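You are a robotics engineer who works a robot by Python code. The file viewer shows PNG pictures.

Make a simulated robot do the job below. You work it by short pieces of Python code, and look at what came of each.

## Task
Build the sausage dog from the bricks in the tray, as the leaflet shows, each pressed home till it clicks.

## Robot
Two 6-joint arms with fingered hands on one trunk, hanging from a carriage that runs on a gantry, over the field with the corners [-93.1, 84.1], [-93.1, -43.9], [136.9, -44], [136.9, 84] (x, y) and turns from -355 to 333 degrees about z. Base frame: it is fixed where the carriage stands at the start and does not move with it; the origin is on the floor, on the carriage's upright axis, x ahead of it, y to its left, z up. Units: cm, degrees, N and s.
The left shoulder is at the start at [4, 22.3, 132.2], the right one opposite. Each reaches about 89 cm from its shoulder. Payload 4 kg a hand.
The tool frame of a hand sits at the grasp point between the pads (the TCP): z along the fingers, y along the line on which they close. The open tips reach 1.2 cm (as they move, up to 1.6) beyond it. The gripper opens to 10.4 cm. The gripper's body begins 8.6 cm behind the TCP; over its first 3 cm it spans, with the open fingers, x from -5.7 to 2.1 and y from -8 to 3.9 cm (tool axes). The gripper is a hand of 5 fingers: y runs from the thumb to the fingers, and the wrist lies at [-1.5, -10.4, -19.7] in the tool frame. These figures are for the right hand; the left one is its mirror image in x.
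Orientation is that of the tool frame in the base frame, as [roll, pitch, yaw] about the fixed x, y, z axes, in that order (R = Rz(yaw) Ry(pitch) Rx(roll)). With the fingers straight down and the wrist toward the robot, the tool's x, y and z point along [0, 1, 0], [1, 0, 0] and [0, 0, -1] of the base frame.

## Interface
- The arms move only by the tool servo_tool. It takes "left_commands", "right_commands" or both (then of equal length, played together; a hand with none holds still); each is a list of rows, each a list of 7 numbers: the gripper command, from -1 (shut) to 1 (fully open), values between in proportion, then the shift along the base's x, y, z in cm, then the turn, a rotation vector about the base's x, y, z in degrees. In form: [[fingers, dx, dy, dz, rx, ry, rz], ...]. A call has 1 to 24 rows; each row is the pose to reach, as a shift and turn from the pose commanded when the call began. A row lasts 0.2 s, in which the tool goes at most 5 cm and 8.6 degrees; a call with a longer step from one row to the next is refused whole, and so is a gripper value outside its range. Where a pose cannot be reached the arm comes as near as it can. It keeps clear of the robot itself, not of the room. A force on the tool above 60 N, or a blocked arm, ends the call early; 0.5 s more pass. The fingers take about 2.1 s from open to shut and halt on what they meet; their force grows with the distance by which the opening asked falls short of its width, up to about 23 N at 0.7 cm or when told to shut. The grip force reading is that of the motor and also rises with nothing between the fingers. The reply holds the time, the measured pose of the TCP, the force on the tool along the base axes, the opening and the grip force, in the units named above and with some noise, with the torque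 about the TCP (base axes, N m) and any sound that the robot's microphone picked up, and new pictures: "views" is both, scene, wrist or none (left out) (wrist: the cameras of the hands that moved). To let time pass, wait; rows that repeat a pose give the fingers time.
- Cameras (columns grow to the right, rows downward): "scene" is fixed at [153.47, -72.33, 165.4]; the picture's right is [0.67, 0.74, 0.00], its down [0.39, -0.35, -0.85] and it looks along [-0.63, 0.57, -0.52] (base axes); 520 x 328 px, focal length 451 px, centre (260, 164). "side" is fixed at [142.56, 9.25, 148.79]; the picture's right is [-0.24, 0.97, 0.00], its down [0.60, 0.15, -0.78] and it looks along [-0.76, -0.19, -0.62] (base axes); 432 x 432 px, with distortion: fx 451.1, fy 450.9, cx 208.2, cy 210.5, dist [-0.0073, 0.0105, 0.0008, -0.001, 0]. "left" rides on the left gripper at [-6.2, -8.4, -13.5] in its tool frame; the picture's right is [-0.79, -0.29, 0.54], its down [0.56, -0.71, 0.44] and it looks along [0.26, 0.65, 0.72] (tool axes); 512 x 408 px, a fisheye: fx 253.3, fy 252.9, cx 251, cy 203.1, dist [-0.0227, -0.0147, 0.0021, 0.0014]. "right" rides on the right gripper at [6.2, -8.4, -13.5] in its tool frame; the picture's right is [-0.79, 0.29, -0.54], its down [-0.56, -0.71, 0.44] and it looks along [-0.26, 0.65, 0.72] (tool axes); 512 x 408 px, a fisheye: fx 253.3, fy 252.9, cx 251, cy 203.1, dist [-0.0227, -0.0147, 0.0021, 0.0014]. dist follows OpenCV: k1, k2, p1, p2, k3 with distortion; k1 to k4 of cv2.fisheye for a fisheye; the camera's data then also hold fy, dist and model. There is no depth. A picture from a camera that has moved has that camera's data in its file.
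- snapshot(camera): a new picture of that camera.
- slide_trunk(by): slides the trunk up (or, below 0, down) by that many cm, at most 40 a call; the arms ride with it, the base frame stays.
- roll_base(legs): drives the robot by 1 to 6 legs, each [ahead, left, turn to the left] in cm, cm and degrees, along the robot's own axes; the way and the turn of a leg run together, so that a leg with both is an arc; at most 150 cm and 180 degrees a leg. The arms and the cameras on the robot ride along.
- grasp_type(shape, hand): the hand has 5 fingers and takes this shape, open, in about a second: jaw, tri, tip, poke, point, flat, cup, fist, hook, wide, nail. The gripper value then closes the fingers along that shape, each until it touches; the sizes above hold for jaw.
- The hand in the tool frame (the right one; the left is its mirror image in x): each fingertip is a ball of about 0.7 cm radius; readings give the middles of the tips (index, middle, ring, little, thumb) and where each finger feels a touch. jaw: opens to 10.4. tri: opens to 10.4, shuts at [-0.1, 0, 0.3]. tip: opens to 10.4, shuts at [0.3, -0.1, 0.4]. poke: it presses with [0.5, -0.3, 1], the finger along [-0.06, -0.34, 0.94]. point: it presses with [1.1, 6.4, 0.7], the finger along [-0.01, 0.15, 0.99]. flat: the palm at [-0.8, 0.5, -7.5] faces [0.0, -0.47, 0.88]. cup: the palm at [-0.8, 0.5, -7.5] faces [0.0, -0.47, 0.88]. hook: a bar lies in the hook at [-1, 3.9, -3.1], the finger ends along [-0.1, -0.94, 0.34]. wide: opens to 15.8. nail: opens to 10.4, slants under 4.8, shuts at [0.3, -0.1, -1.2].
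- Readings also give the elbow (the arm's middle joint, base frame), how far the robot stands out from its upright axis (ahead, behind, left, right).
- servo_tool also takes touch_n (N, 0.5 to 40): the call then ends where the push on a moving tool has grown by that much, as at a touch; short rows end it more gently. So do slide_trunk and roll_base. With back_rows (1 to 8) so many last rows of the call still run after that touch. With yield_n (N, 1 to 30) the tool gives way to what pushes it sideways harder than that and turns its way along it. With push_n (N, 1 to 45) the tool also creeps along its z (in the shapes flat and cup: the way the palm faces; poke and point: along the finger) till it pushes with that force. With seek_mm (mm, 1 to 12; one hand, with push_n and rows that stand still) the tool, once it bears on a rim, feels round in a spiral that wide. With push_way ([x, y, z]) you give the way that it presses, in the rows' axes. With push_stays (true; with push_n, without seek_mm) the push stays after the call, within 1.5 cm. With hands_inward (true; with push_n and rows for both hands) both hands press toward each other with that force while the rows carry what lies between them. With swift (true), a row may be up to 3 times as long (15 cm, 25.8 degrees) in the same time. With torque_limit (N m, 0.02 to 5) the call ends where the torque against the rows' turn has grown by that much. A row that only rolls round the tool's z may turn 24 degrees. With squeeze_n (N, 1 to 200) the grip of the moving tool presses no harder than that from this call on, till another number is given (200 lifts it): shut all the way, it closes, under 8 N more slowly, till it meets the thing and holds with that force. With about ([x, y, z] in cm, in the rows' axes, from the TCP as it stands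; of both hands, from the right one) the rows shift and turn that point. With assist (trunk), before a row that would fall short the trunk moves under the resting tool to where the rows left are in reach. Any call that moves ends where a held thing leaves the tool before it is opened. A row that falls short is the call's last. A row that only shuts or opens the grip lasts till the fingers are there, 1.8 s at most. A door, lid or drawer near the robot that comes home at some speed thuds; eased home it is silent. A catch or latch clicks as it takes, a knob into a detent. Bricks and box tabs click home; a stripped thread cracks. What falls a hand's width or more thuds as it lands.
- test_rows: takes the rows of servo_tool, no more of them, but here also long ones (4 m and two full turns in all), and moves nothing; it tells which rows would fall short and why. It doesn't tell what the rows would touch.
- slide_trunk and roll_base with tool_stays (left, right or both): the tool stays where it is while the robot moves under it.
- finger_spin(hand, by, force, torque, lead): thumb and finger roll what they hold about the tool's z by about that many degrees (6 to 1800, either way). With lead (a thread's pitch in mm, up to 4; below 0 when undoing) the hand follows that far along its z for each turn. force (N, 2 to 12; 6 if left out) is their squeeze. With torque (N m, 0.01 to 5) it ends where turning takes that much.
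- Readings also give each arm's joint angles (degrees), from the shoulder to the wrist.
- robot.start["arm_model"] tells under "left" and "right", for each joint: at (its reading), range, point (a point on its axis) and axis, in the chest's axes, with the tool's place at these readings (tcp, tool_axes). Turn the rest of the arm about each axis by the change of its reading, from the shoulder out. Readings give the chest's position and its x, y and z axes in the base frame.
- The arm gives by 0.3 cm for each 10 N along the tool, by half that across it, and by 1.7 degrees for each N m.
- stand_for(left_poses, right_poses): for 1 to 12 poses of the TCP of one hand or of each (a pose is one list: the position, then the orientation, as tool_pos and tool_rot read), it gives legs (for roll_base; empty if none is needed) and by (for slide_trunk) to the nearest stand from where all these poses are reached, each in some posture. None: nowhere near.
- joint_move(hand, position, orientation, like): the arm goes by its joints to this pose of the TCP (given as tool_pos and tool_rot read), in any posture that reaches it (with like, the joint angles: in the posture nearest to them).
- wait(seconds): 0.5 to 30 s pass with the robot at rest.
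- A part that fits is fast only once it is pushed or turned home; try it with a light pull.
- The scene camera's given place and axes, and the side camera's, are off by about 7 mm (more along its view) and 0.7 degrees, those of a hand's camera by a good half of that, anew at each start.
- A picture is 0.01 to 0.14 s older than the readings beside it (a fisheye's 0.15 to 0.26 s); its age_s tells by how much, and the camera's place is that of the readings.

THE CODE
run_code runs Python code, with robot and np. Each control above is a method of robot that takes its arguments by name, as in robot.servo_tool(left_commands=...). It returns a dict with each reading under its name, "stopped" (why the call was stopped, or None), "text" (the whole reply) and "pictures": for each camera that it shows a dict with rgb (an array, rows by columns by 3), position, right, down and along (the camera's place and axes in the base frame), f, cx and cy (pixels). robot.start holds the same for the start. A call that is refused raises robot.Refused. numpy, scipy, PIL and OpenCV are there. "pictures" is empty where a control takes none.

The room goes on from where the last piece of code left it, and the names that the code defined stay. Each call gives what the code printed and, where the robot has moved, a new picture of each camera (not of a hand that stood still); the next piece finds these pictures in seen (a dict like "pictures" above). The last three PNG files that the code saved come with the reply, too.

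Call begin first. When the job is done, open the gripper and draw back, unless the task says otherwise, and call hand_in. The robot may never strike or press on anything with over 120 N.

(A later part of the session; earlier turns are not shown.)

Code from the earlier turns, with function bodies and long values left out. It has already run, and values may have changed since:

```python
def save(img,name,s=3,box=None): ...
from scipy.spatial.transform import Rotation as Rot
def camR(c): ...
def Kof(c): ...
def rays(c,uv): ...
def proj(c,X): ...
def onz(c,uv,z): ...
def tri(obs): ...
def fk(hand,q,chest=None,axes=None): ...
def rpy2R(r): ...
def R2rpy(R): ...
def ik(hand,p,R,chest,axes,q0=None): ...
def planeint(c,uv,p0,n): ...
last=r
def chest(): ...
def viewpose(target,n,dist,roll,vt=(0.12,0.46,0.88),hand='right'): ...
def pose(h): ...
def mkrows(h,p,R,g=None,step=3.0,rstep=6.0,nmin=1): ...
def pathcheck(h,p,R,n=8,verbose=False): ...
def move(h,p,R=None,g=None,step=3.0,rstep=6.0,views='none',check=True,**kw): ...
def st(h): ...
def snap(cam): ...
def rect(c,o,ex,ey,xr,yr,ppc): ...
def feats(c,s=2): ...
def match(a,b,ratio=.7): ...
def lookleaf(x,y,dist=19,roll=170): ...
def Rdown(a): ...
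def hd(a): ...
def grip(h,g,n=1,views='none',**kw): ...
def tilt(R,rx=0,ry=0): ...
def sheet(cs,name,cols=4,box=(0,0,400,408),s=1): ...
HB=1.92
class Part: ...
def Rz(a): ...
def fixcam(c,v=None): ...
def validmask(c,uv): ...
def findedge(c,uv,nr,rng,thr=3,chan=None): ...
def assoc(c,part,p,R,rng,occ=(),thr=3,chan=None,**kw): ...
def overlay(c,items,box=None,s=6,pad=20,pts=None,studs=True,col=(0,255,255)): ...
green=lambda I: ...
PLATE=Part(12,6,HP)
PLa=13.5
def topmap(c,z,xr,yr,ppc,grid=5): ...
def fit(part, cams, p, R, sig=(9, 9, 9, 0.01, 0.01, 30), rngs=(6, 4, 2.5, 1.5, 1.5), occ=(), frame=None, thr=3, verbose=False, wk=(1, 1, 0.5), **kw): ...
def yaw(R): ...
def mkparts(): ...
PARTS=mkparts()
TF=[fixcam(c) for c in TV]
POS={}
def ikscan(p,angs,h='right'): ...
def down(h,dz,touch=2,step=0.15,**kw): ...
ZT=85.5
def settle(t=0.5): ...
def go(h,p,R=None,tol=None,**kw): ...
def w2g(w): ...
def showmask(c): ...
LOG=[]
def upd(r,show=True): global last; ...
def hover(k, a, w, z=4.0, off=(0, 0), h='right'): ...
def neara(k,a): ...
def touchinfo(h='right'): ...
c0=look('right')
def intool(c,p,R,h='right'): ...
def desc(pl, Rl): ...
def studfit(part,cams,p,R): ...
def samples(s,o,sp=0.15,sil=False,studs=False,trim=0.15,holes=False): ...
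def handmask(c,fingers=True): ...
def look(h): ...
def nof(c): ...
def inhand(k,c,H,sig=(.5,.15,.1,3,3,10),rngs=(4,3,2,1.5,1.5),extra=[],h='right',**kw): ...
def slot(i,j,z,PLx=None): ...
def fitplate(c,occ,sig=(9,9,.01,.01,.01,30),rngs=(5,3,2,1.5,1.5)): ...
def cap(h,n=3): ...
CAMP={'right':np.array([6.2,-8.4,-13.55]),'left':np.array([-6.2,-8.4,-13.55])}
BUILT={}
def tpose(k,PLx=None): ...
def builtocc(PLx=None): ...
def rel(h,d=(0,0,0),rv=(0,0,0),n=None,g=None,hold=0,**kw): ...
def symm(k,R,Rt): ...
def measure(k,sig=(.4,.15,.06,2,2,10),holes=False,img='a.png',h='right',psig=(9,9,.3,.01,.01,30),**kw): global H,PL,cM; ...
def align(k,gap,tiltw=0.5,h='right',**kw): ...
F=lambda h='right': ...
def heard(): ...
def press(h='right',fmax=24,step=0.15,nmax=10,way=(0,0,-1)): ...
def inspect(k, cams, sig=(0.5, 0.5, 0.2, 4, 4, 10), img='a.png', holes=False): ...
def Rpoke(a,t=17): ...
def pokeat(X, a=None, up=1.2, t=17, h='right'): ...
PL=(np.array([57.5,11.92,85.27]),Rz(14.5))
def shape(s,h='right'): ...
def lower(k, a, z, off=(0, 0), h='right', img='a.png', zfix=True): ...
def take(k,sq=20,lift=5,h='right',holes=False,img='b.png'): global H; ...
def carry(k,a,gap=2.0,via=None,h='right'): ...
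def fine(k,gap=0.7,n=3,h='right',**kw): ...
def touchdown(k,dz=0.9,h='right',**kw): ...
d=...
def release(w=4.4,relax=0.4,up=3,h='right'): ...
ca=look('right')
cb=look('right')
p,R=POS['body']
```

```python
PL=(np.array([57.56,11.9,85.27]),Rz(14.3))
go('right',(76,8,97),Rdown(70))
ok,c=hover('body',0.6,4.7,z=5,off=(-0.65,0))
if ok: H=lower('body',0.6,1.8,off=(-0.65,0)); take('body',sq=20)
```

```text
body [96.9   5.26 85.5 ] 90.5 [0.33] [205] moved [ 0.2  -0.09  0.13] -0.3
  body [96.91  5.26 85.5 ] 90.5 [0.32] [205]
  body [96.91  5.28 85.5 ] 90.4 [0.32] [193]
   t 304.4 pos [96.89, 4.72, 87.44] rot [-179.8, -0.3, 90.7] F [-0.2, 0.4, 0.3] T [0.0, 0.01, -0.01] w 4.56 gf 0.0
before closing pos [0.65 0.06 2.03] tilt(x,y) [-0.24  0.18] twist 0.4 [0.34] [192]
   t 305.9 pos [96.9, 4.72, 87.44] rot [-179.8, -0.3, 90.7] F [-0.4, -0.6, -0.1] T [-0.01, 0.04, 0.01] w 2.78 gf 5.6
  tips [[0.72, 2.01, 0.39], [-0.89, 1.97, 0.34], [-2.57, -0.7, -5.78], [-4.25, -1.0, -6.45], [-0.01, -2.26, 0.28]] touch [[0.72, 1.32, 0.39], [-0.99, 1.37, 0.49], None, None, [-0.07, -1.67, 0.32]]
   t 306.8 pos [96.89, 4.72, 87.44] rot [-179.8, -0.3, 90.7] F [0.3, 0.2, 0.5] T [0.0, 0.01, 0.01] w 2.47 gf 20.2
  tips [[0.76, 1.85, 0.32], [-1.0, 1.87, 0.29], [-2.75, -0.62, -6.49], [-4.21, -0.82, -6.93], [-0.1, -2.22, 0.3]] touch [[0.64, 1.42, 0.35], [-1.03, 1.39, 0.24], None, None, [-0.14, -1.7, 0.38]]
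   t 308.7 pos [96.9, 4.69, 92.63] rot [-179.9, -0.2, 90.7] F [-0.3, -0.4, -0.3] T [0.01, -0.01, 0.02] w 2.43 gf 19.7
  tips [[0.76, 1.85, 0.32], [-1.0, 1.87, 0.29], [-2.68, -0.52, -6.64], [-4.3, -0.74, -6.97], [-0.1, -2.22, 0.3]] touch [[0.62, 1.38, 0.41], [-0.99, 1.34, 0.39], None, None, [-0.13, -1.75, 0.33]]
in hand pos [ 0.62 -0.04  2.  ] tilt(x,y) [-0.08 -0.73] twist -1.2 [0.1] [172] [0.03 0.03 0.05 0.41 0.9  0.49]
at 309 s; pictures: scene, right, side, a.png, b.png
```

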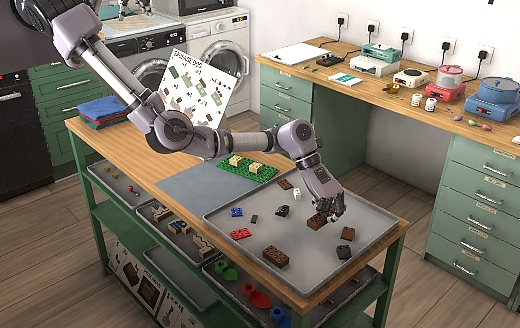

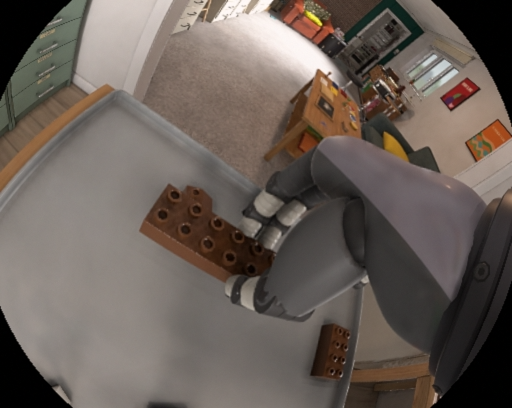

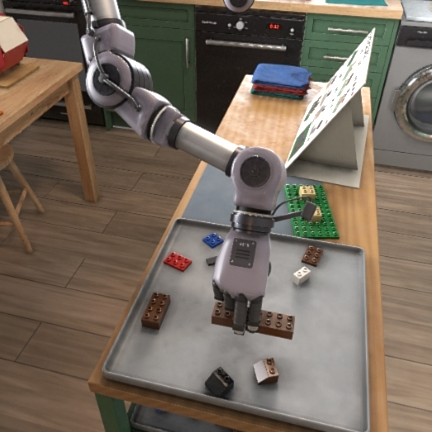

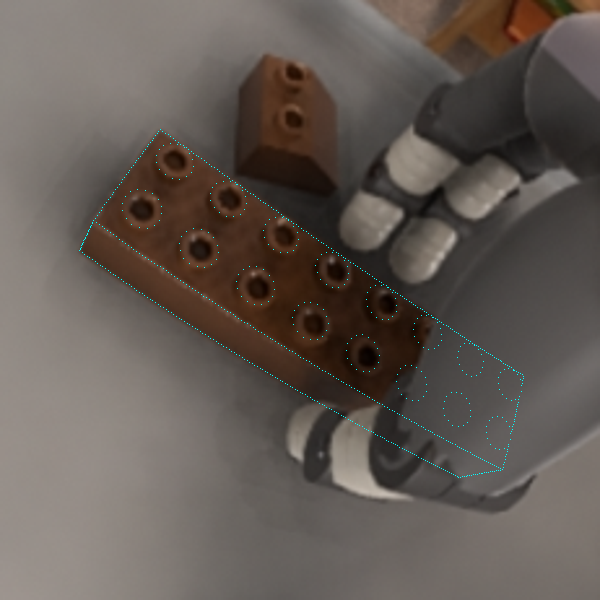

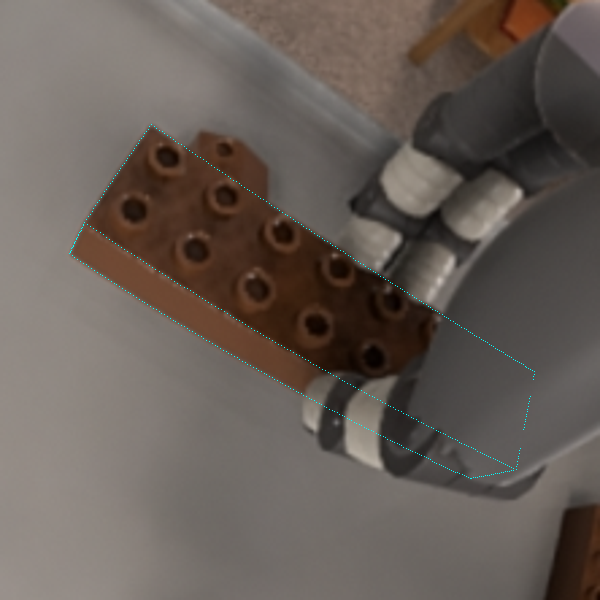

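```python
def touchy(h='right'):
    ys=[]
    for t_ in LOG[-3:]:
        for ln in t_.split('\n'):
            if ln.startswith(h+'_touch'):
                T=eval(ln.split(': ')[1].replace('-,','None,').replace('-]','None]'))
                f=[x[1] for x in T[:4] if x]
                if f and T[4]: ys.append((np.mean(f)+T[4][1])/2)
    return float(np.mean(ys)) if ys else None
def measure(k,sig=(.4,.04,.15,2,2,10),holes=False,img='a.png',h='right',psig=(9,9,.3,.01,.01,30),box=(165,175,315,325),**kw):
    global H,PL,cM
    c=look(h); cM=c; ty=touchy(h); H0=(np.array([H[0][0],ty if ty is not None else H[0][1],ZH]),H[1])
    # slide the prior along the view ray
    ray=(H[0]-CAMP[h]); s=(H0[0][1]-H[0][1])/ray[1]
    q,Q=c[h+'_pose']; p,R=fit(PARTS[k],[nof(c)],q+Q@H0[0],Q@H0[1],sig=sig,frame=Q,rngs=(4,3,2,1.5,1.5),holes=holes,**kw)
    H=intool(c,p,R,h); s1='hand '+desc(*H)+' ty %.2f med %s n %s'%(ty if ty is not None else 9,fit.med,fit.n)
    occ=[(PARTS[k],p,R)]+builtocc()
    PLc=fit(PLATE,[c],*PL,sig=psig,occ=occ,sil=True,sp=0.25,chan=green,rngs=(5,3,2,1.5,1.5))
    tp,tR=tpose(k,PLc); R=symm(k,R,tR)
    d=tp-p; rv=np.degrees(Rot.from_matrix(tR@R.T).as_rotvec())
    print(s1,'| plate',PLc[0]-PL[0],round(yaw(PLc[1]),1),fit.med,'\n   TO GO',d@PLc[1],'turn',rv@PLc[1])
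    if img: save(overlay(c,[(PARTS[k],p,R),(PLATE,*PLc)]+builtocc(PLc),box=box,s=800/(box[2]-box[0]),studs=False),img,1)
    measure.PL=PLc
    return d,rv,p-c[h+'_pose'][0]
def center(k,gap,tol=.07,n=4,h='right',**kw):
    for i in range(n):
        d,rv,ab=measure(k,h=h,**kw)
        if np.linalg.norm(d[:2])<tol and abs(d[2]+gap)<.12: return d,rv,ab
        rel(h,[d[0]*.85,d[1]*.85,(d[2]+gap)*.9])
    return measure(k,h=h,**kw)
ZH=1.82
carry('body',104.3,via=[((88,6,96),Rdown(40)),((72,9,97),Rdown(90))])
BX=(120,140,320,340)
fine('body',gap=0.9,box=BX); _=center('body',0.55,box=BX)
```

```text
hand pos [ 0.66 -0.12  1.86] tilt(x,y) [-0.41 -2.19] twist 0.1 ty -0.13 med [0.14] n [166] | plate [ 0.01 -0.04  0.08] 14.3 [0.11] 
   TO GO [ 0.31  0.08 -2.06] turn [2.4  0.48 1.36]
hand pos [ 0.65 -0.11  1.87] tilt(x,y) [-0.61 -2.1 ] twist 0.2 ty -0.12 med [0.15] n [168] | plate [ 0.09 -0.15 -0.06] 14.2 [0.11] 
   TO GO [-0.09 -0.01 -0.96] turn [ 0.59 -0.03  0.2 ]
hand pos [ 0.64 -0.15  1.83] tilt(x,y) [-0.97 -2.25] twist 0.1 ty -0.19 med [0.17] n [166] | plate [ 0.06 -0.12 -0.03] 14.2 [0.1] 
   TO GO [ 0.03  0.01 -0.9 ] turn [0.73 0.35 0.06]
hand pos [ 0.64 -0.15  1.82] tilt(x,y) [-1.04 -2.22] twist 0.2 ty -0.18 med [0.17] n [166] | plate [ 0.06 -0.12 -0.04] 14.2 [0.1] 
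   TO GO [ 0.03  0.01 -0.89] turn [0.71 0.42 0.12]
hand pos [ 0.64 -0.14  1.85] tilt(x,y) [-0.86 -2.16] twist 0.0 ty -0.15 med [0.15] n [162] | plate [-0.05  0.05  0.  ] 14.3 [0.1] 
   TO GO [ 0.01  0.02 -0.5 ] turn [ 0.62  0.25 -0.02]
at 323 s; pictures: scene, right, side, a.png
```

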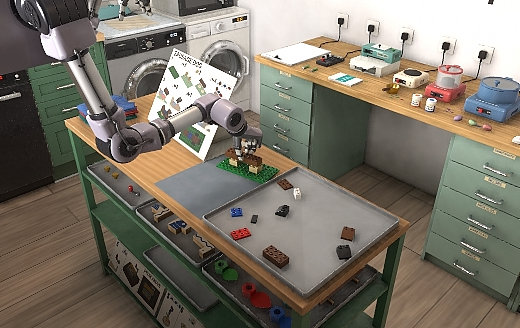

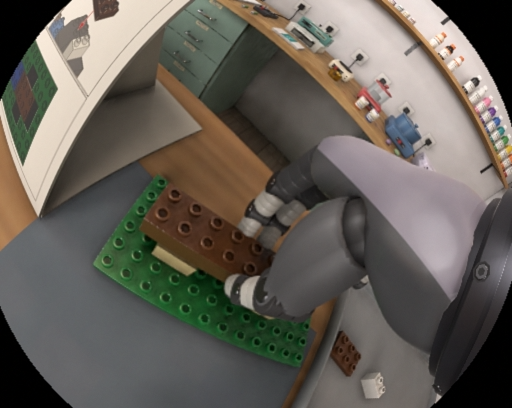

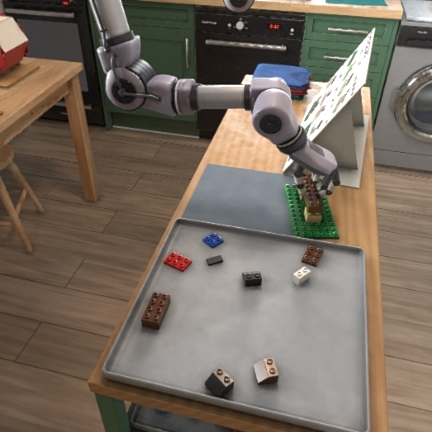

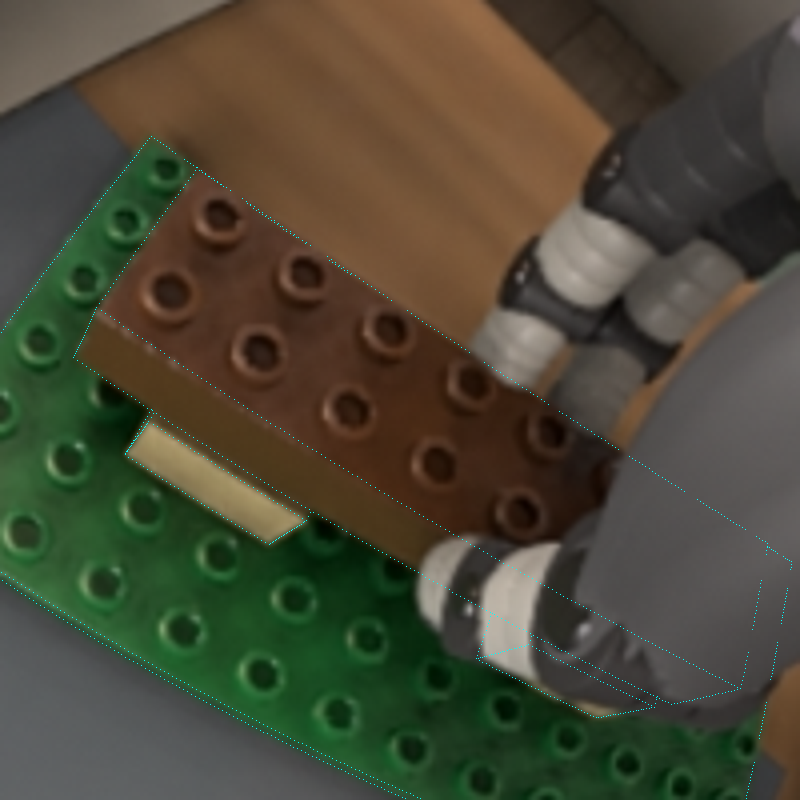

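```python
rel('right',[0,0,-0.25],n=3,hold=1); F()
d,rv,ab=measure('body',box=BX)
if np.linalg.norm(d[:2])<.13:
    print(press(fmax=26,step=.2,nmax=14)); touchinfo()
    d,rv,ab=measure('body',box=BX,sig=(.4,.06,.4,3,3,10))
```

```text
t 323.6 pos [56.72, 11.71, 89.9] rot [178.5, -0.5, -165.7] F [-0.5, -0.5, 0.7] T [0.0, 0.02, -0.01] w 2.42 gf 19.9
hand pos [ 0.66 -0.16  1.79] tilt(x,y) [ 0.12 -1.98] twist -0.5 ty -0.16 med [0.18] n [168] | plate [ 0.03 -0.02  0.02] 14.4 [0.12] 
   TO GO [ 0.04  0.02 -0.36] turn [ 0.54 -0.72 -0.42]
   t 325.1 pos [56.62, 11.74, 89.85] rot [178.5, -0.5, -165.7] F [-1.1, -1.5, 3.5] T [-0.05, 0.0, -0.03] w 2.37 gf 20.0
   t 326.0 pos [56.81, 11.91, 89.9] rot [178.5, -0.5, -165.8] F [-1.2, -0.3, 5.3] T [-0.03, -0.04, -0.04] w 2.39 gf 20.5
   t 326.9 pos [56.82, 11.92, 89.85] rot [178.4, -0.4, -165.8] F [-0.5, -0.9, 9.2] T [-0.05, -0.04, -0.02] w 2.49 gf 19.8
   t 327.8 pos [56.66, 12.01, 89.71] rot [178.3, -0.5, -165.6] F [0.1, -1.8, 11.4] T [-0.02, -0.03, 0.04] w 2.47 gf 20.0
   t 328.7 pos [56.8, 12.02, 89.64] rot [178.2, -0.4, -165.7] F [0.2, -3.3, 15.4] T [-0.11, -0.06, 0.0] w 2.55 gf 19.7
   t 329.6 pos [56.73, 12.07, 89.35] rot [178.1, -0.4, -165.8] F [-0.1, -3.1, 17.5] T [-0.14, -0.06, -0.02] w 2.56 gf 19.2
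  >> 330.5 heard: click
   t 330.5 pos [56.68, 12.03, 89.21] rot [178.1, -0.4, -165.7] F [-0.6, -2.8, 15.6] T [-0.09, -0.02, -0.02] w 2.57 gf 20.1
True
  tips [[0.76, 1.78, 0.46], [-0.97, 1.75, 0.21], [-2.68, -0.52, -6.64], [-4.3, -0.74, -6.97], [-0.1, -2.36, 0.16]] touch [[0.69, 1.32, 0.29], [-0.95, 1.31, 0.3], None, None, [-0.13, -1.79, 0.22]]
hand pos [ 0.64 -0.19  1.77] tilt(x,y) [-0.7  -3.06] twist -0.4 ty -0.23 med [0.16] n [169] | plate [ 0.21  0.24 -0.02] 14.8 [0.11] 
   TO GO [ 0.02 -0.09  0.24] turn [1.15 0.3  0.2 ]
at 331 s; pictures: scene, right, side, a.png
```

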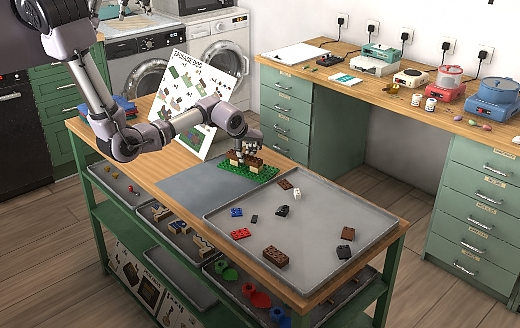

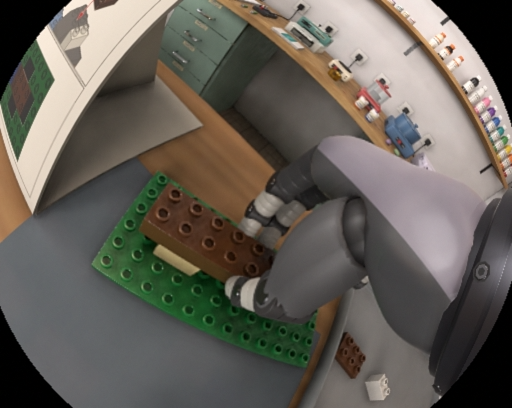

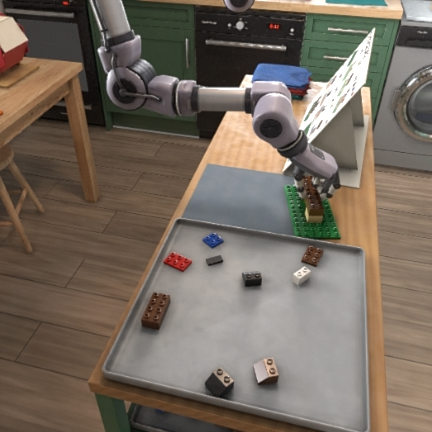

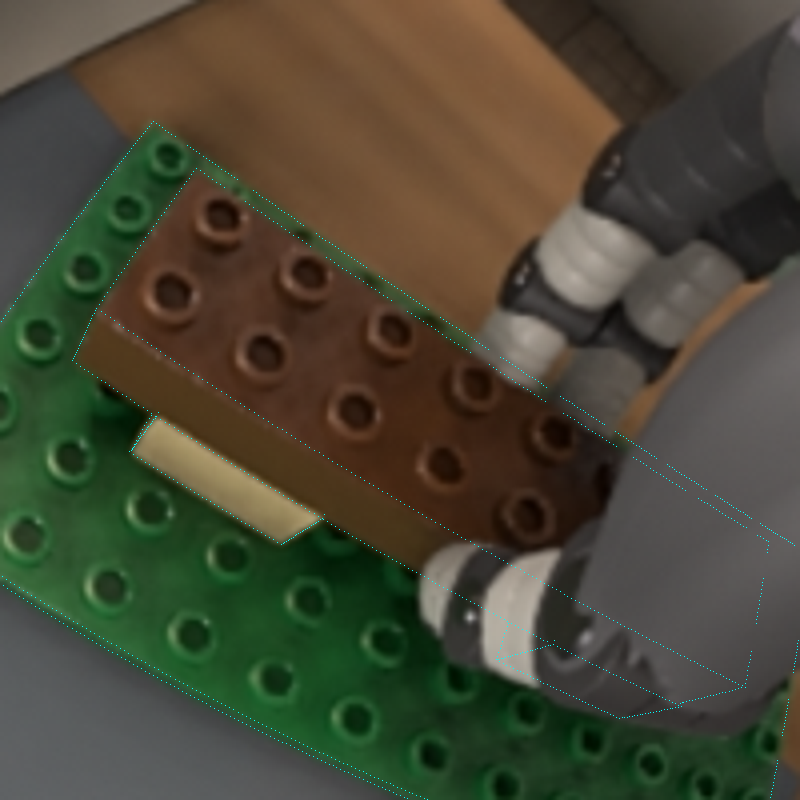

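```python
for i in range(2): rel('right',[0,0,-0.2],n=2,hold=2); F()
release(relax=0.9); BUILT['body']=1
PL=(np.array([57.72,12.1,85.27]),Rz(14.8))
ca=look('right'); go('right',slot(12,5,8),Rdown(PLa+95)); cb=look('right')
_=inspect('body',[ca,cb])
p,R=POS['tail']; print(p,yaw(R),ikscan(p+[0,0,1.8],[25,205]))
```

```text
t 332.0 pos [56.67, 12.04, 89.16] rot [178.1, -0.4, -165.7] F [-0.7, -3.4, 18.3] T [-0.13, -0.05, -0.05] w 2.57 gf 20.0
   t 332.9 pos [56.65, 12.09, 89.12] rot [178.1, -0.4, -165.7] F [-1.0, -4.7, 21.7] T [-0.06, -0.03, 0.0] w 2.6 gf 19.8
   t 333.7 pos [56.69, 11.84, 89.17] rot [178.3, -0.5, -165.7] F [-0.1, 0.7, 3.7] T [0.03, 0.02, -0.01] w 2.56 gf 20.2
   t 335.4 pos [56.63, 11.8, 88.9] rot [178.5, -0.5, -165.7] F [0.2, 0.0, 0.0] T [-0.01, 0.01, -0.03] w 4.49 gf 0.1
plate [57.57 11.78 85.25] 15.19 [0.1] [186] moved [-0.15 -0.32 -0.02] sd [0.01 0.01 0.03 0.01 0.01 0.1 ]
plate [57.6  11.79 85.3 ] 15.24 [0.09] [198] moved [-0.12 -0.31  0.03] sd [0.01 0.01 0.03 0.01 0.01 0.09]
body off seat [ 0.05  0.04 -0.05] turn [ 1.46 -0.96 -0.25] [0.37, 0.14] [174, 286] [0.01 0.01 0.03 0.37 0.41 0.13]
[101.78   8.56  85.65] -64.78855546662962  25:- 205:-
at 340 s; pictures: scene, right, side, a.png
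```

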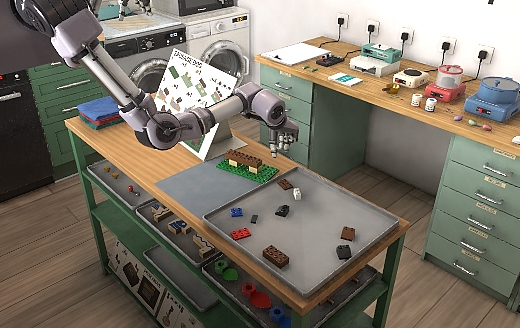

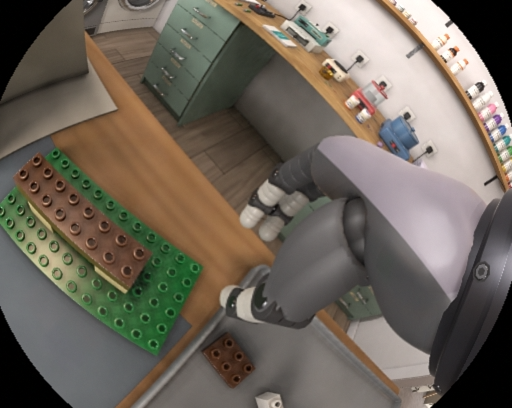

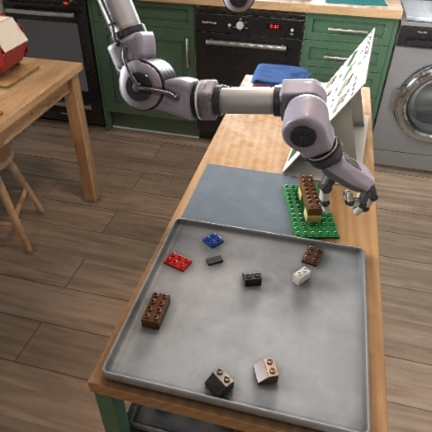

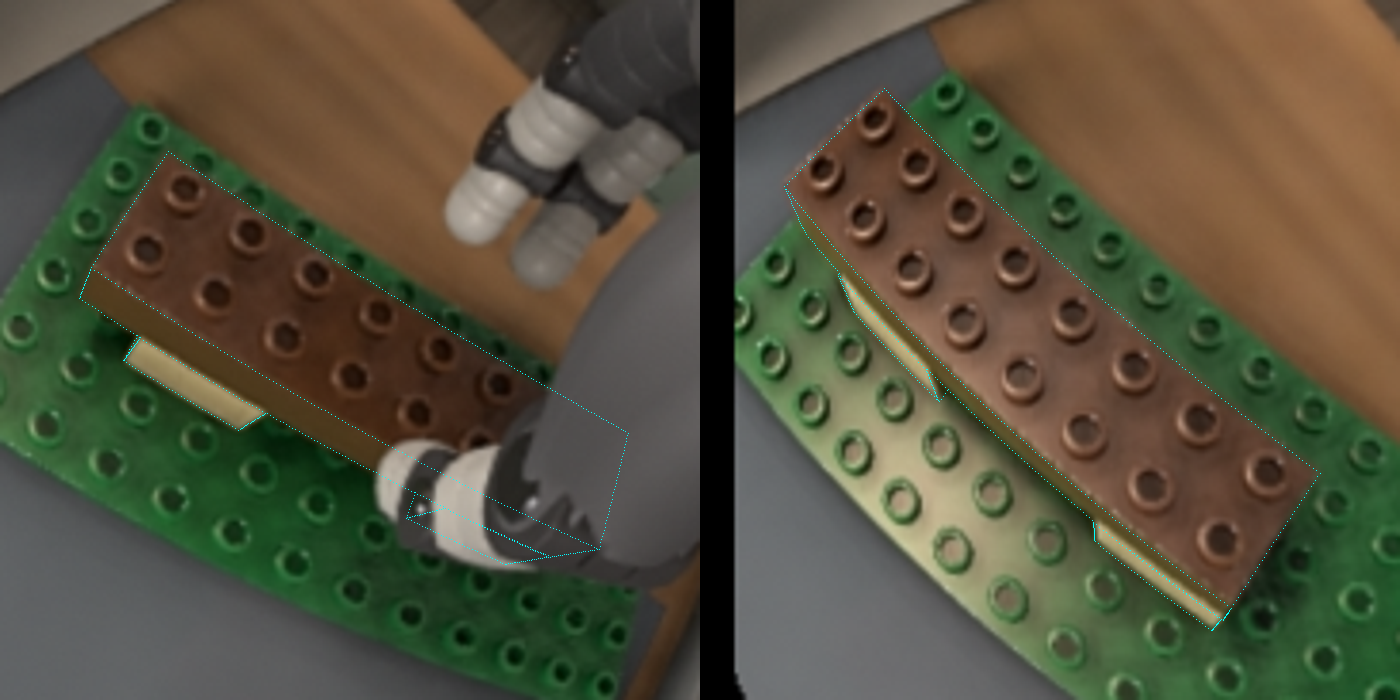

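```python
PL=(np.array([57.58,11.8,85.27]),Rz(15.2))
go('right',(80,8,100),Rdown(70))
upd(robot.slide_trunk(by=-5)); settle()
p,R=POS['tail']; POS['tail']=(np.array([102.05,8.7,ZT]),R); print(ikscan(p+[0,0,1.2],[25]),ikscan(p+[0,0,7],[25]))
go('right',(98,8,95),Rdown(35))
ok,c=hover('tail',25,4.7,z=5,off=(0.4,0))
if ok: H=lower('tail',25,1.35,off=(0.4,0))
```

```text
25:33  25:51
tail [102.06   8.52  85.5 ] -64.7 [0.19] [147] moved [ 0.01 -0.18  0.  ] 0.1
  tail [102.07   8.52  85.5 ] -64.9 [0.19] [147]
  tail [101.93   8.44  85.5 ] -64.8 [0.19] [128]
   t 356.6 pos [101.87, 8.77, 86.76] rot [-180.0, 0.0, 115.0] F [0.3, 0.3, 2.0] T [-0.03, 0.04, 0.03] w 4.66 gf 0.2
before closing pos [-0.26  0.1   1.27] tilt(x,y) [-0.01 -0.14] twist -0.3 [0.22] [120]
at 357 s; pictures: scene, right, left, side, a.png
```

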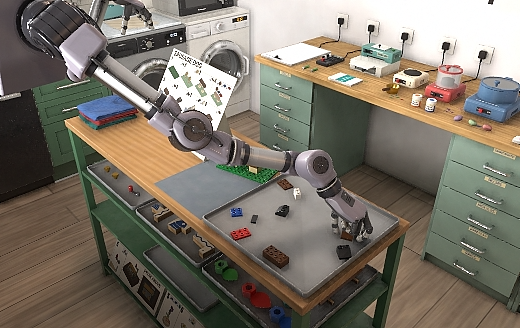

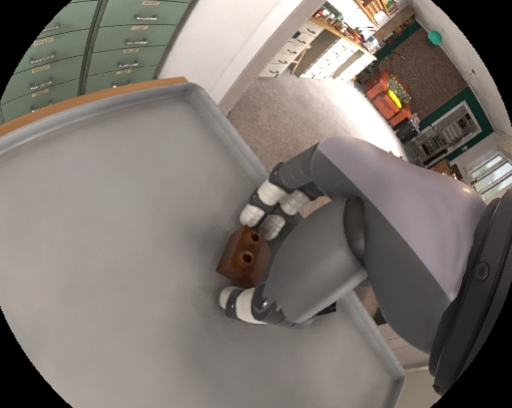

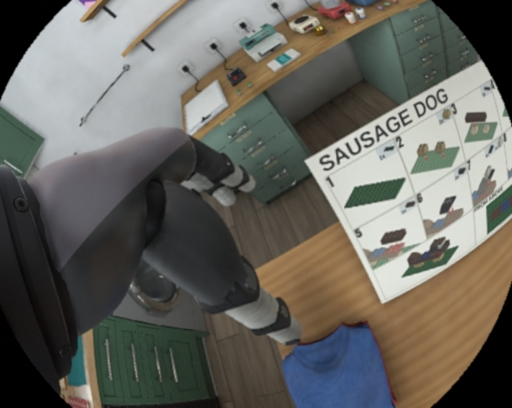

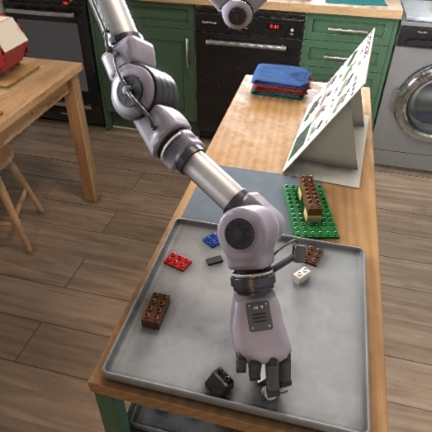

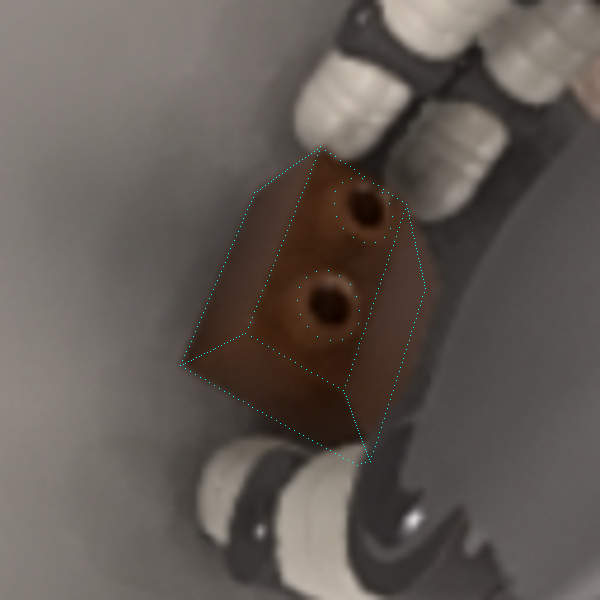

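```python
settle(1); F(); touchinfo(); print(last['right_mean force'])
cl=look('right')
for lip in [0.35,0.45,0.55,0.65,0.75]:
    LIP=lip; pt=Part(2,2,HB,'slope'); s=''
    for k,cams in [('tail',[nof(cl)]),('tail',[c]),('tail',[TF[1]]),('tail',[TF[2]]),('ear1',[c0]),('ear1',[TF[0]]),('ear1',[TF[2]])]:
        p,R=fit(pt,cams,(*POS[k][0][:2],85.6),POS[k][1],sig=(9,9,.1,.01,.01,30),rngs=(3,2,2))
        a=fit.A[0]; r=((proj(cams[0],a[0]@R.T+p)-a[1])*a[2]).sum(1); s+=' %.2f'%np.mean(np.abs(r))
    print(lip,s)
```

```text
t 357.6 pos [101.85, 8.79, 86.76] rot [-179.9, 0.0, 115.0] F [0.9, -0.8, 2.0] T [-0.02, 0.11, 0.02] w 4.66 gf 0.1
  tips [[0.77, 3.16, 0.39], [-1.02, 3.06, 0.47], [-2.57, -0.7, -5.52], [-4.2, -0.86, -6.23], [0.02, -3.1, 0.28]] touch [None, None, None, None, [0.52, -3.52, 1.14]]
[0.99, -0.24, 2.42]
0.35  0.50 0.40 0.31 0.25 0.62 0.45 0.42
0.45  0.43 0.33 0.29 0.25 0.50 0.44 0.38
0.55  0.33 0.26 0.27 0.27 0.37 0.43 0.34
0.65  0.25 0.23 0.23 0.31 0.40 0.43 0.33
0.75  0.29 0.27 0.24 0.36 0.49 0.44 0.34
at 358 s; pictures: scene, side
```

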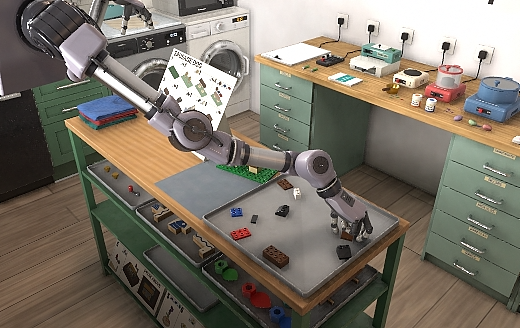

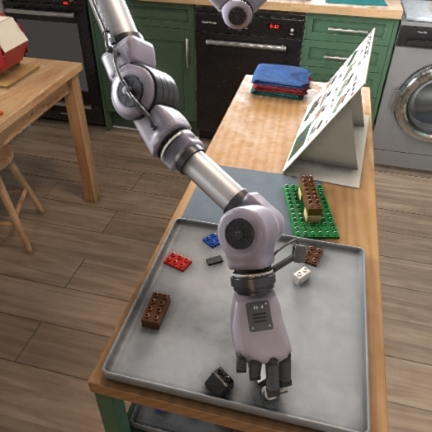

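```python
LIP=0.64; PARTS=mkparts(); ZT=85.58
rel('right',[0,0,0.28]+Rdown(25)@[0.08,0,0],hold=1); F(); touchinfo()
cl=look('right'); p,R=fit(PARTS['tail'],[nof(cl)],(*POS['tail'][0][:2],ZT+.05),POS['tail'][1],sig=(9,9,.05,.01,.01,30),rngs=(3,2,2)); H=intool(cl,p,R); print(desc(*H),fit.med)
take('tail',sq=18)
```

```text
t 358.7 pos [101.85, 8.95, 86.92] rot [179.9, -0.1, 115.0] F [0.4, -0.3, -0.4] T [-0.03, 0.03, 0.01] w 4.77 gf 0.1
  tips [[0.72, 2.97, 0.44], [-1.02, 3.06, 0.47], [-2.57, -0.7, -5.52], [-4.2, -0.86, -6.23], [0.07, -3.22, 0.19]] touch None
pos [-0.34  0.09  1.32] tilt(x,y) [ 0.09 -0.16] twist 0.6 [0.22]
   t 361.0 pos [101.87, 8.9, 86.9] rot [-180.0, 0.0, 115.0] F [0.0, -0.3, 0.0] T [0.03, 0.04, 0.02] w 2.94 gf 5.8
  tips [[0.67, 1.88, 0.4], [-0.96, 1.85, 0.27], [-2.54, -0.73, -5.9], [-4.2, -0.93, -6.55], [-0.02, -2.41, 0.32]] touch [[0.72, 1.43, 0.4], [-1.0, 1.38, 0.26], None, None, [0.0, -1.83, 0.37]]
   t 361.8 pos [101.87, 8.9, 86.9] rot [-180.0, 0.0, 115.0] F [0.6, 0.2, 0.1] T [0.0, 0.0, 0.02] w 2.54 gf 18.3
  tips [[0.67, 1.88, 0.4], [-0.97, 1.81, 0.41], [-2.68, -0.53, -6.51], [-4.31, -0.81, -6.99], [-0.15, -2.17, 0.29]] touch [[0.67, 1.42, 0.44], [-0.98, 1.49, 0.49], None, None, [-0.1, -1.79, 0.27]]
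   t 363.6 pos [101.79, 8.77, 91.88] rot [-180.0, 0.0, 115.0] F [-0.6, 0.0, 0.3] T [-0.01, 0.01, 0.0] w 2.51 gf 18.3
  tips [[0.74, 1.86, 0.41], [-0.97, 1.81, 0.41], [-2.68, -0.47, -6.6], [-4.26, -0.76, -7.06], [-0.02, -2.3, 0.36]] touch [[0.66, 1.34, 0.4], [-0.97, 1.35, 0.45], None, None, [-0.01, -1.74, 0.34]]
in hand pos [-0.36 -0.13  1.35] tilt(x,y) [-0.24 -0.35] twist 1.2 [0.13] [122] [0.03 0.05 0.06 0.83 0.52 0.52]
at 364 s; pictures: scene, right, side, b.png
```

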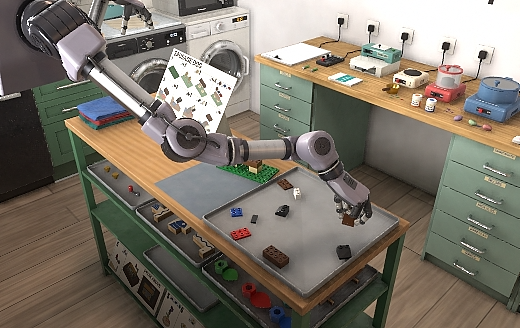

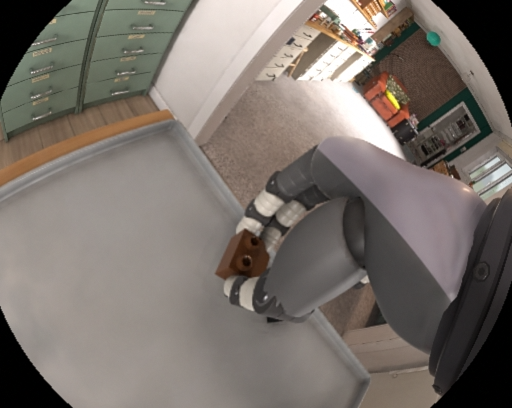

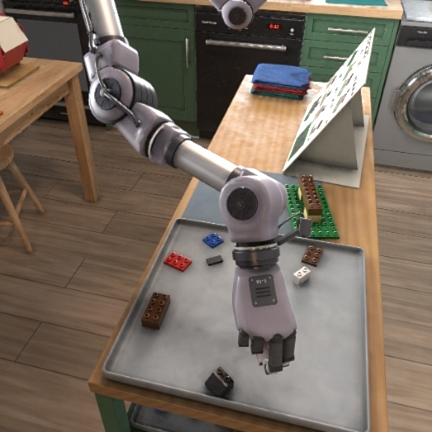

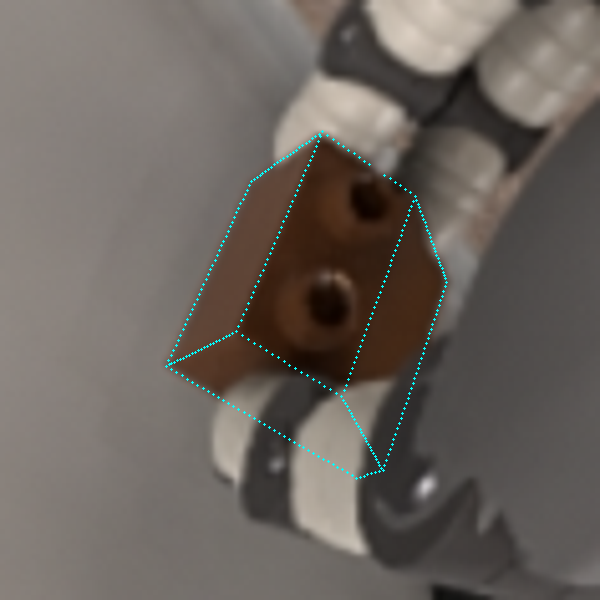

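```python
def hold(k,sig=(.4,.04,.15,2,2,10),holes=False,h='right',img=None):
    global H
    c=look(h); ty=touchy(h); q,Q=c[h+'_pose']; H0=np.array([H[0][0],ty if ty is not None else H[0][1],ZH])
    p,R=fit(PARTS[k],[nof(c)],q+Q@H0,Q@H[1],sig=sig,frame=Q,rngs=(4,3,2,1.5,1.5),holes=holes)
    H=intool(c,p,R,h); print('hand',desc(*H),'ty',ty,fit.med,fit.n,fit.sd)
    if img: save(overlay(c,[(PARTS[k],p,R)],s=600,pad=20,studs=False),img,1)
    return H
ZH=1.27
go('right',(88,4,96),Rdown(50)); H1=hold('tail')
go('right',(62,-4,95),Rdown(104)); H2=hold('tail',img='b.png')
print(ikscan(tpose('tail')[0]+[0,0,1.3],[105]),ikscan(tpose('tail')[0]+[0,0,6],[105]))
go('right',(60,6,97),Rdown(104))
carry('tail',105.2)
ZH=H[0][2]; TS=(.05,.04,.05,.5,.5,.7)
fine('tail',gap=0.9,sig=TS); _=center('tail',0.6,sig=TS)
```

```text
hand pos [-0.34 -0.18  1.3 ] tilt(x,y) [-0.09 -1.03] twist 1.8 ty -0.19500000000000003 [0.16] [122] [0.02 0.03 0.05 0.84 0.52 0.45]
hand pos [-0.31 -0.21  1.28] tilt(x,y) [ 1.25 -1.93] twist 1.5 ty -0.22583333333333336 [0.13] [123] [0.02 0.03 0.05 0.78 0.49 0.45]
 105:17  105:16
hand pos [-0.3  -0.23  1.28] tilt(x,y) [ 1.13 -1.88] twist 1.8 ty -0.23 med [0.21] n [117] | plate [ 0.01  0.14 -0.04] 15.1 [0.12] 
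   TO GO [ 0.22  0.12 -2.12] turn [ 1.96 -1.05  0.4 ]
hand pos [-0.3  -0.21  1.3 ] tilt(x,y) [ 1.12 -1.77] twist 2.0 ty -0.18 med [0.24] n [120] | plate [0.11 0.07 0.01] 15.2 [0.15] 
   TO GO [-0.05  0.04 -0.76] turn [ 0.51 -0.41  0.1 ]
hand pos [-0.35 -0.22  1.3 ] tilt(x,y) [ 1.04 -1.73] twist 1.2 ty -0.18 med [0.25] n [119] | plate [0.11 0.11 0.02] 15.1 [0.15] 
   TO GO [-0.05 -0.02 -0.87] turn [ 0.38 -0.43 -0.71]
hand pos [-0.32 -0.2   1.31] tilt(x,y) [ 0.66 -1.74] twist 1.7 ty -0.20 med [0.23] n [120] | plate [ 0.15 -0.03  0.01] 15.1 [0.14] 
   TO GO [ 0.13 -0.08 -0.84] turn [ 0.51 -0.   -0.25]
hand pos [-0.31 -0.22  1.29] tilt(x,y) [ 0.46 -1.71] twist 2.0 ty -0.21 med [0.2] n [124] | plate [ 0.13  0.06 -0.03] 15.2 [0.17] 
   TO GO [ 0.02  0.1  -0.74] turn [0.4  0.33 0.13]
hand pos [-0.31 -0.22  1.3 ] tilt(x,y) [ 0.32 -1.67] twist 2.0 ty -0.20 med [0.19] n [123] | plate [-0.04  0.13  0.03] 15.1 [0.17] 
   TO GO [-0.03 -0.03 -0.58] turn [0.39 0.27 0.09]
at 382 s; pictures: scene, right, side, b.png, a.png
```

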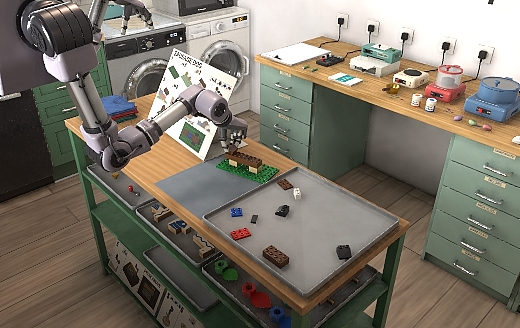

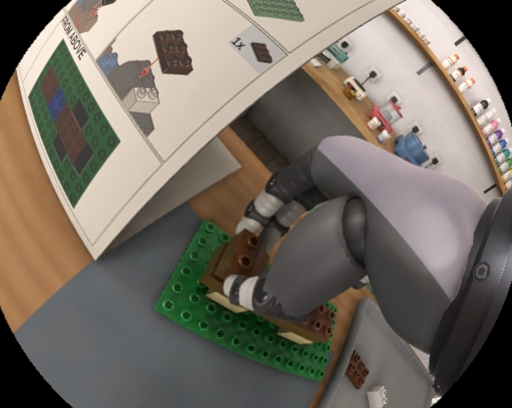

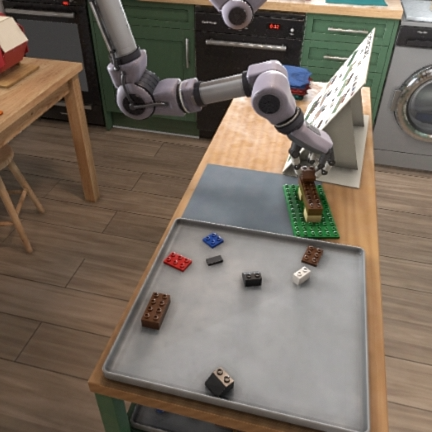

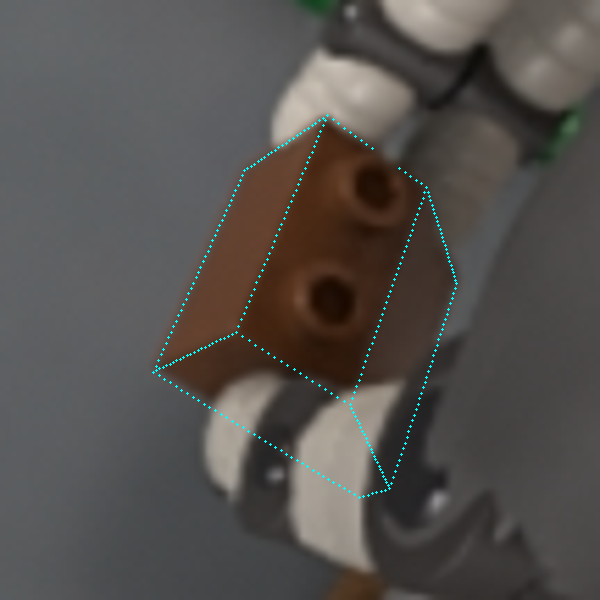

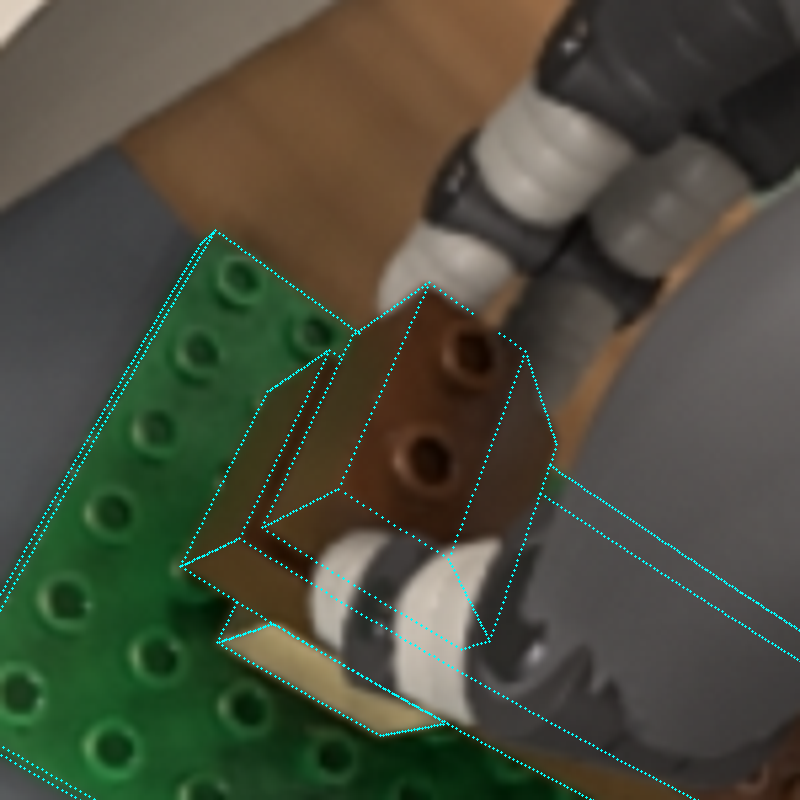

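```python
def seat(k,fmax=22,first=0.3,sig=TS,step=.2,h='right',**kw):
    rel(h,[0,0,-first],n=3,hold=1); F(h)
    d,rv,ab=measure(k,sig=sig,h=h,**kw)
    if np.linalg.norm(d[:2])>.13: print('not centred'); return False
    ck=press(h,fmax=fmax,step=step,nmax=12); touchinfo(h)
    measure(k,sig=(.3,.06,.3,3,3,5),h=h,**kw); return ck
print(seat('tail'))
```

```text
t 382.7 pos [51.25, 10.18, 91.17] rot [178.7, 0.6, -162.9] F [-0.4, -0.9, 4.0] T [-0.02, 0.01, -0.02] w 2.41 gf 18.1
hand pos [-0.33 -0.2   1.29] tilt(x,y) [ 0.25 -1.79] twist 1.9 ty -0.20 med [0.24] n [123] | plate [-0.    0.16 -0.17] 15.2 [0.17] 
   TO GO [-0.01  0.01 -0.29] turn [ 0.52  0.36 -0.  ]
   t 384.2 pos [51.27, 10.17, 91.14] rot [178.8, 0.5, -163.0] F [-0.9, -0.6, 4.8] T [0.02, 0.01, -0.04] w 2.41 gf 17.8
   t 385.1 pos [51.09, 10.2, 91.14] rot [178.8, 0.6, -163.0] F [-1.6, -1.8, 7.8] T [-0.03, 0.0, -0.02] w 2.41 gf 17.9
   t 386.0 pos [51.1, 10.24, 91.09] rot [178.7, 0.5, -163.0] F [-1.6, -2.4, 8.5] T [-0.04, 0.02, -0.04] w 2.47 gf 18.1
   t 386.9 pos [51.29, 10.36, 91.0] rot [178.5, 0.7, -162.9] F [-1.2, -1.3, 9.0] T [-0.04, 0.0, 0.0] w 2.46 gf 17.7
  >> 387.8 heard: click
   t 387.8 pos [51.27, 10.43, 90.84] rot [178.4, 0.8, -163.1] F [-2.2, -4.2, 12.9] T [-0.13, -0.01, -0.03] w 2.51 gf 18.1
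  tips [[0.68, 1.78, 0.44], [-0.96, 1.72, 0.45], [-2.68, -0.47, -6.6], [-4.26, -0.76, -7.06], [-0.06, -2.31, 0.31]] touch [[0.73, 1.34, 0.36], [-0.94, 1.35, 0.45], None, None, [-0.04, -1.78, 0.33]]
hand pos [-0.33 -0.22  1.27] tilt(x,y) [ 0.9  -1.42] twist 1.8 ty -0.22 med [0.22] n [93] | plate [ 0.18  0.19 -0.06] 15.2 [0.16] 
   TO GO [-0.04 -0.05  0.13] turn [-0.1  -0.1   0.02]
True
at 388 s; pictures: scene, right, side, a.png
```

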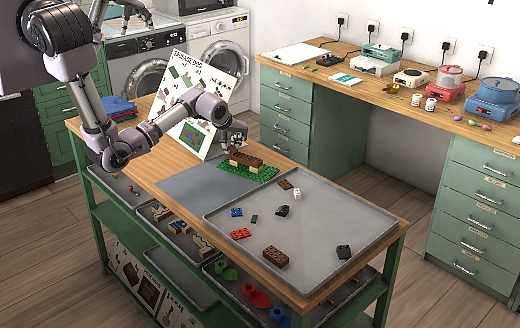

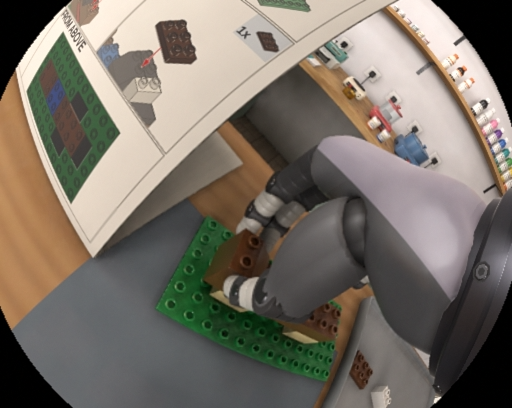

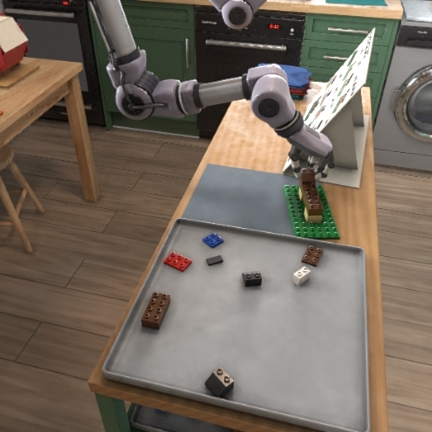

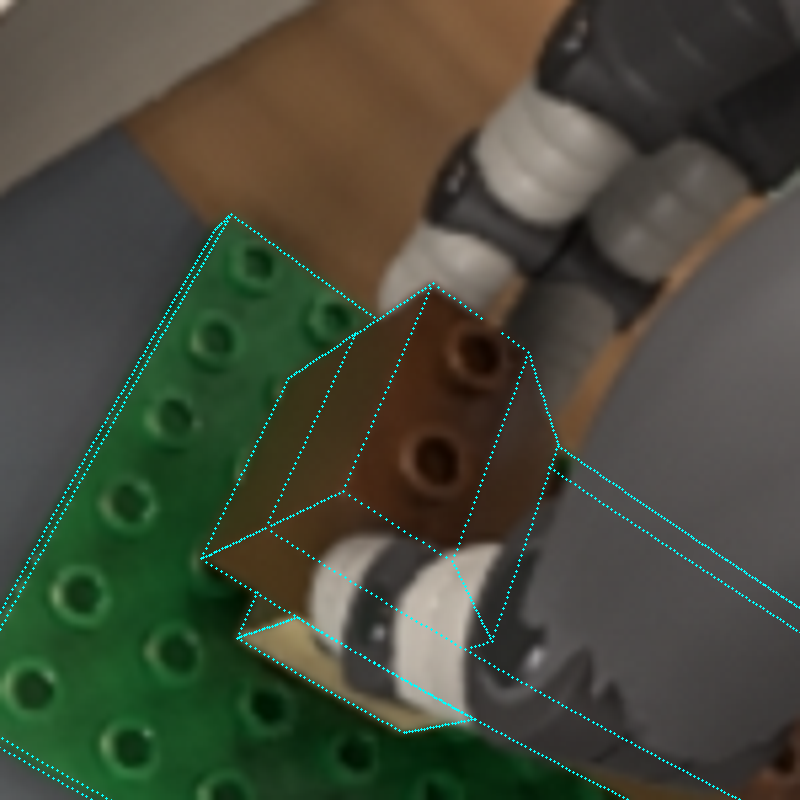

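```python
def release(w=4.4,up=3.5,h='right'):
    for i in range(6):
        if last[h+'_ft_force'][2]<2.0: break
        rel(h,(0,0,0.25 if last[h+'_ft_force'][2]<8 else 0.4),n=2,hold=1)
    F(h); grip(h,w2g(w),2); F(h); rel(h,(0,0,up),n=7)
release(); BUILT['tail']=1
PL=(np.array([57.66,11.9,85.25]),Rz(15.2))
go('right',slot(6,3,10),Rdown(105)); ca=look('right'); _=inspect('tail',[ca],img='b.png')
p,R=POS['blue']; print(ikscan(p+[0,0,1.2],[56,146]),ikscan(p+[0,0,6],[56,146]))
go('right',(70,0,97),Rdown(80))
ok,c=hover('blue',56,4.6,z=5,off=(0.05,0))
if ok: H=lower('blue',56,1.35,off=(0.05,0))
```

```text
t 389.8 pos [51.22, 10.34, 90.89] rot [178.6, 0.8, -163.0] F [0.2, 0.2, 1.0] T [0.0, 0.02, 0.02] w 2.47 gf 17.8
   t 391.5 pos [51.19, 10.33, 90.86] rot [178.6, 0.8, -163.0] F [0.4, 0.4, 0.3] T [-0.01, 0.0, 0.01] w 4.44 gf 0.1
plate [57.59 11.81 85.26] 15.53 [0.12] [201] moved [-0.07 -0.09  0.01] sd [0.02 0.01 0.04 0.01 0.01 0.11]
tail off seat [ 0.03 -0.05  0.03] turn [ 0.8  -1.43  0.48] [0.25] [126] [0.03 0.06 0.11 1.14 1.11 0.7 ]
 56:32 146:40  56:23 146:33
blue [73.99 -6.83 85.58] -34.5 [0.18] [117] moved [0.06 0.24 0.05] -0.3
  blue [73.99 -6.83 85.58] -34.4 [0.17] [116]
  blue [73.92 -6.75 85.58] -34.4 [0.16] [112]
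   t 408.1 pos [74.07, -6.89, 86.89] rot [-179.8, -0.2, 145.6] F [-0.7, 0.8, -0.1] T [0.02, -0.05, 0.0] w 4.56 gf 0.1
before closing pos [ 0.01 -0.04  1.49] tilt(x,y) [-0.18  0.17] twist 0.1 [0.19] [113]
at 408 s; pictures: scene, right, side, b.png, a.png
```

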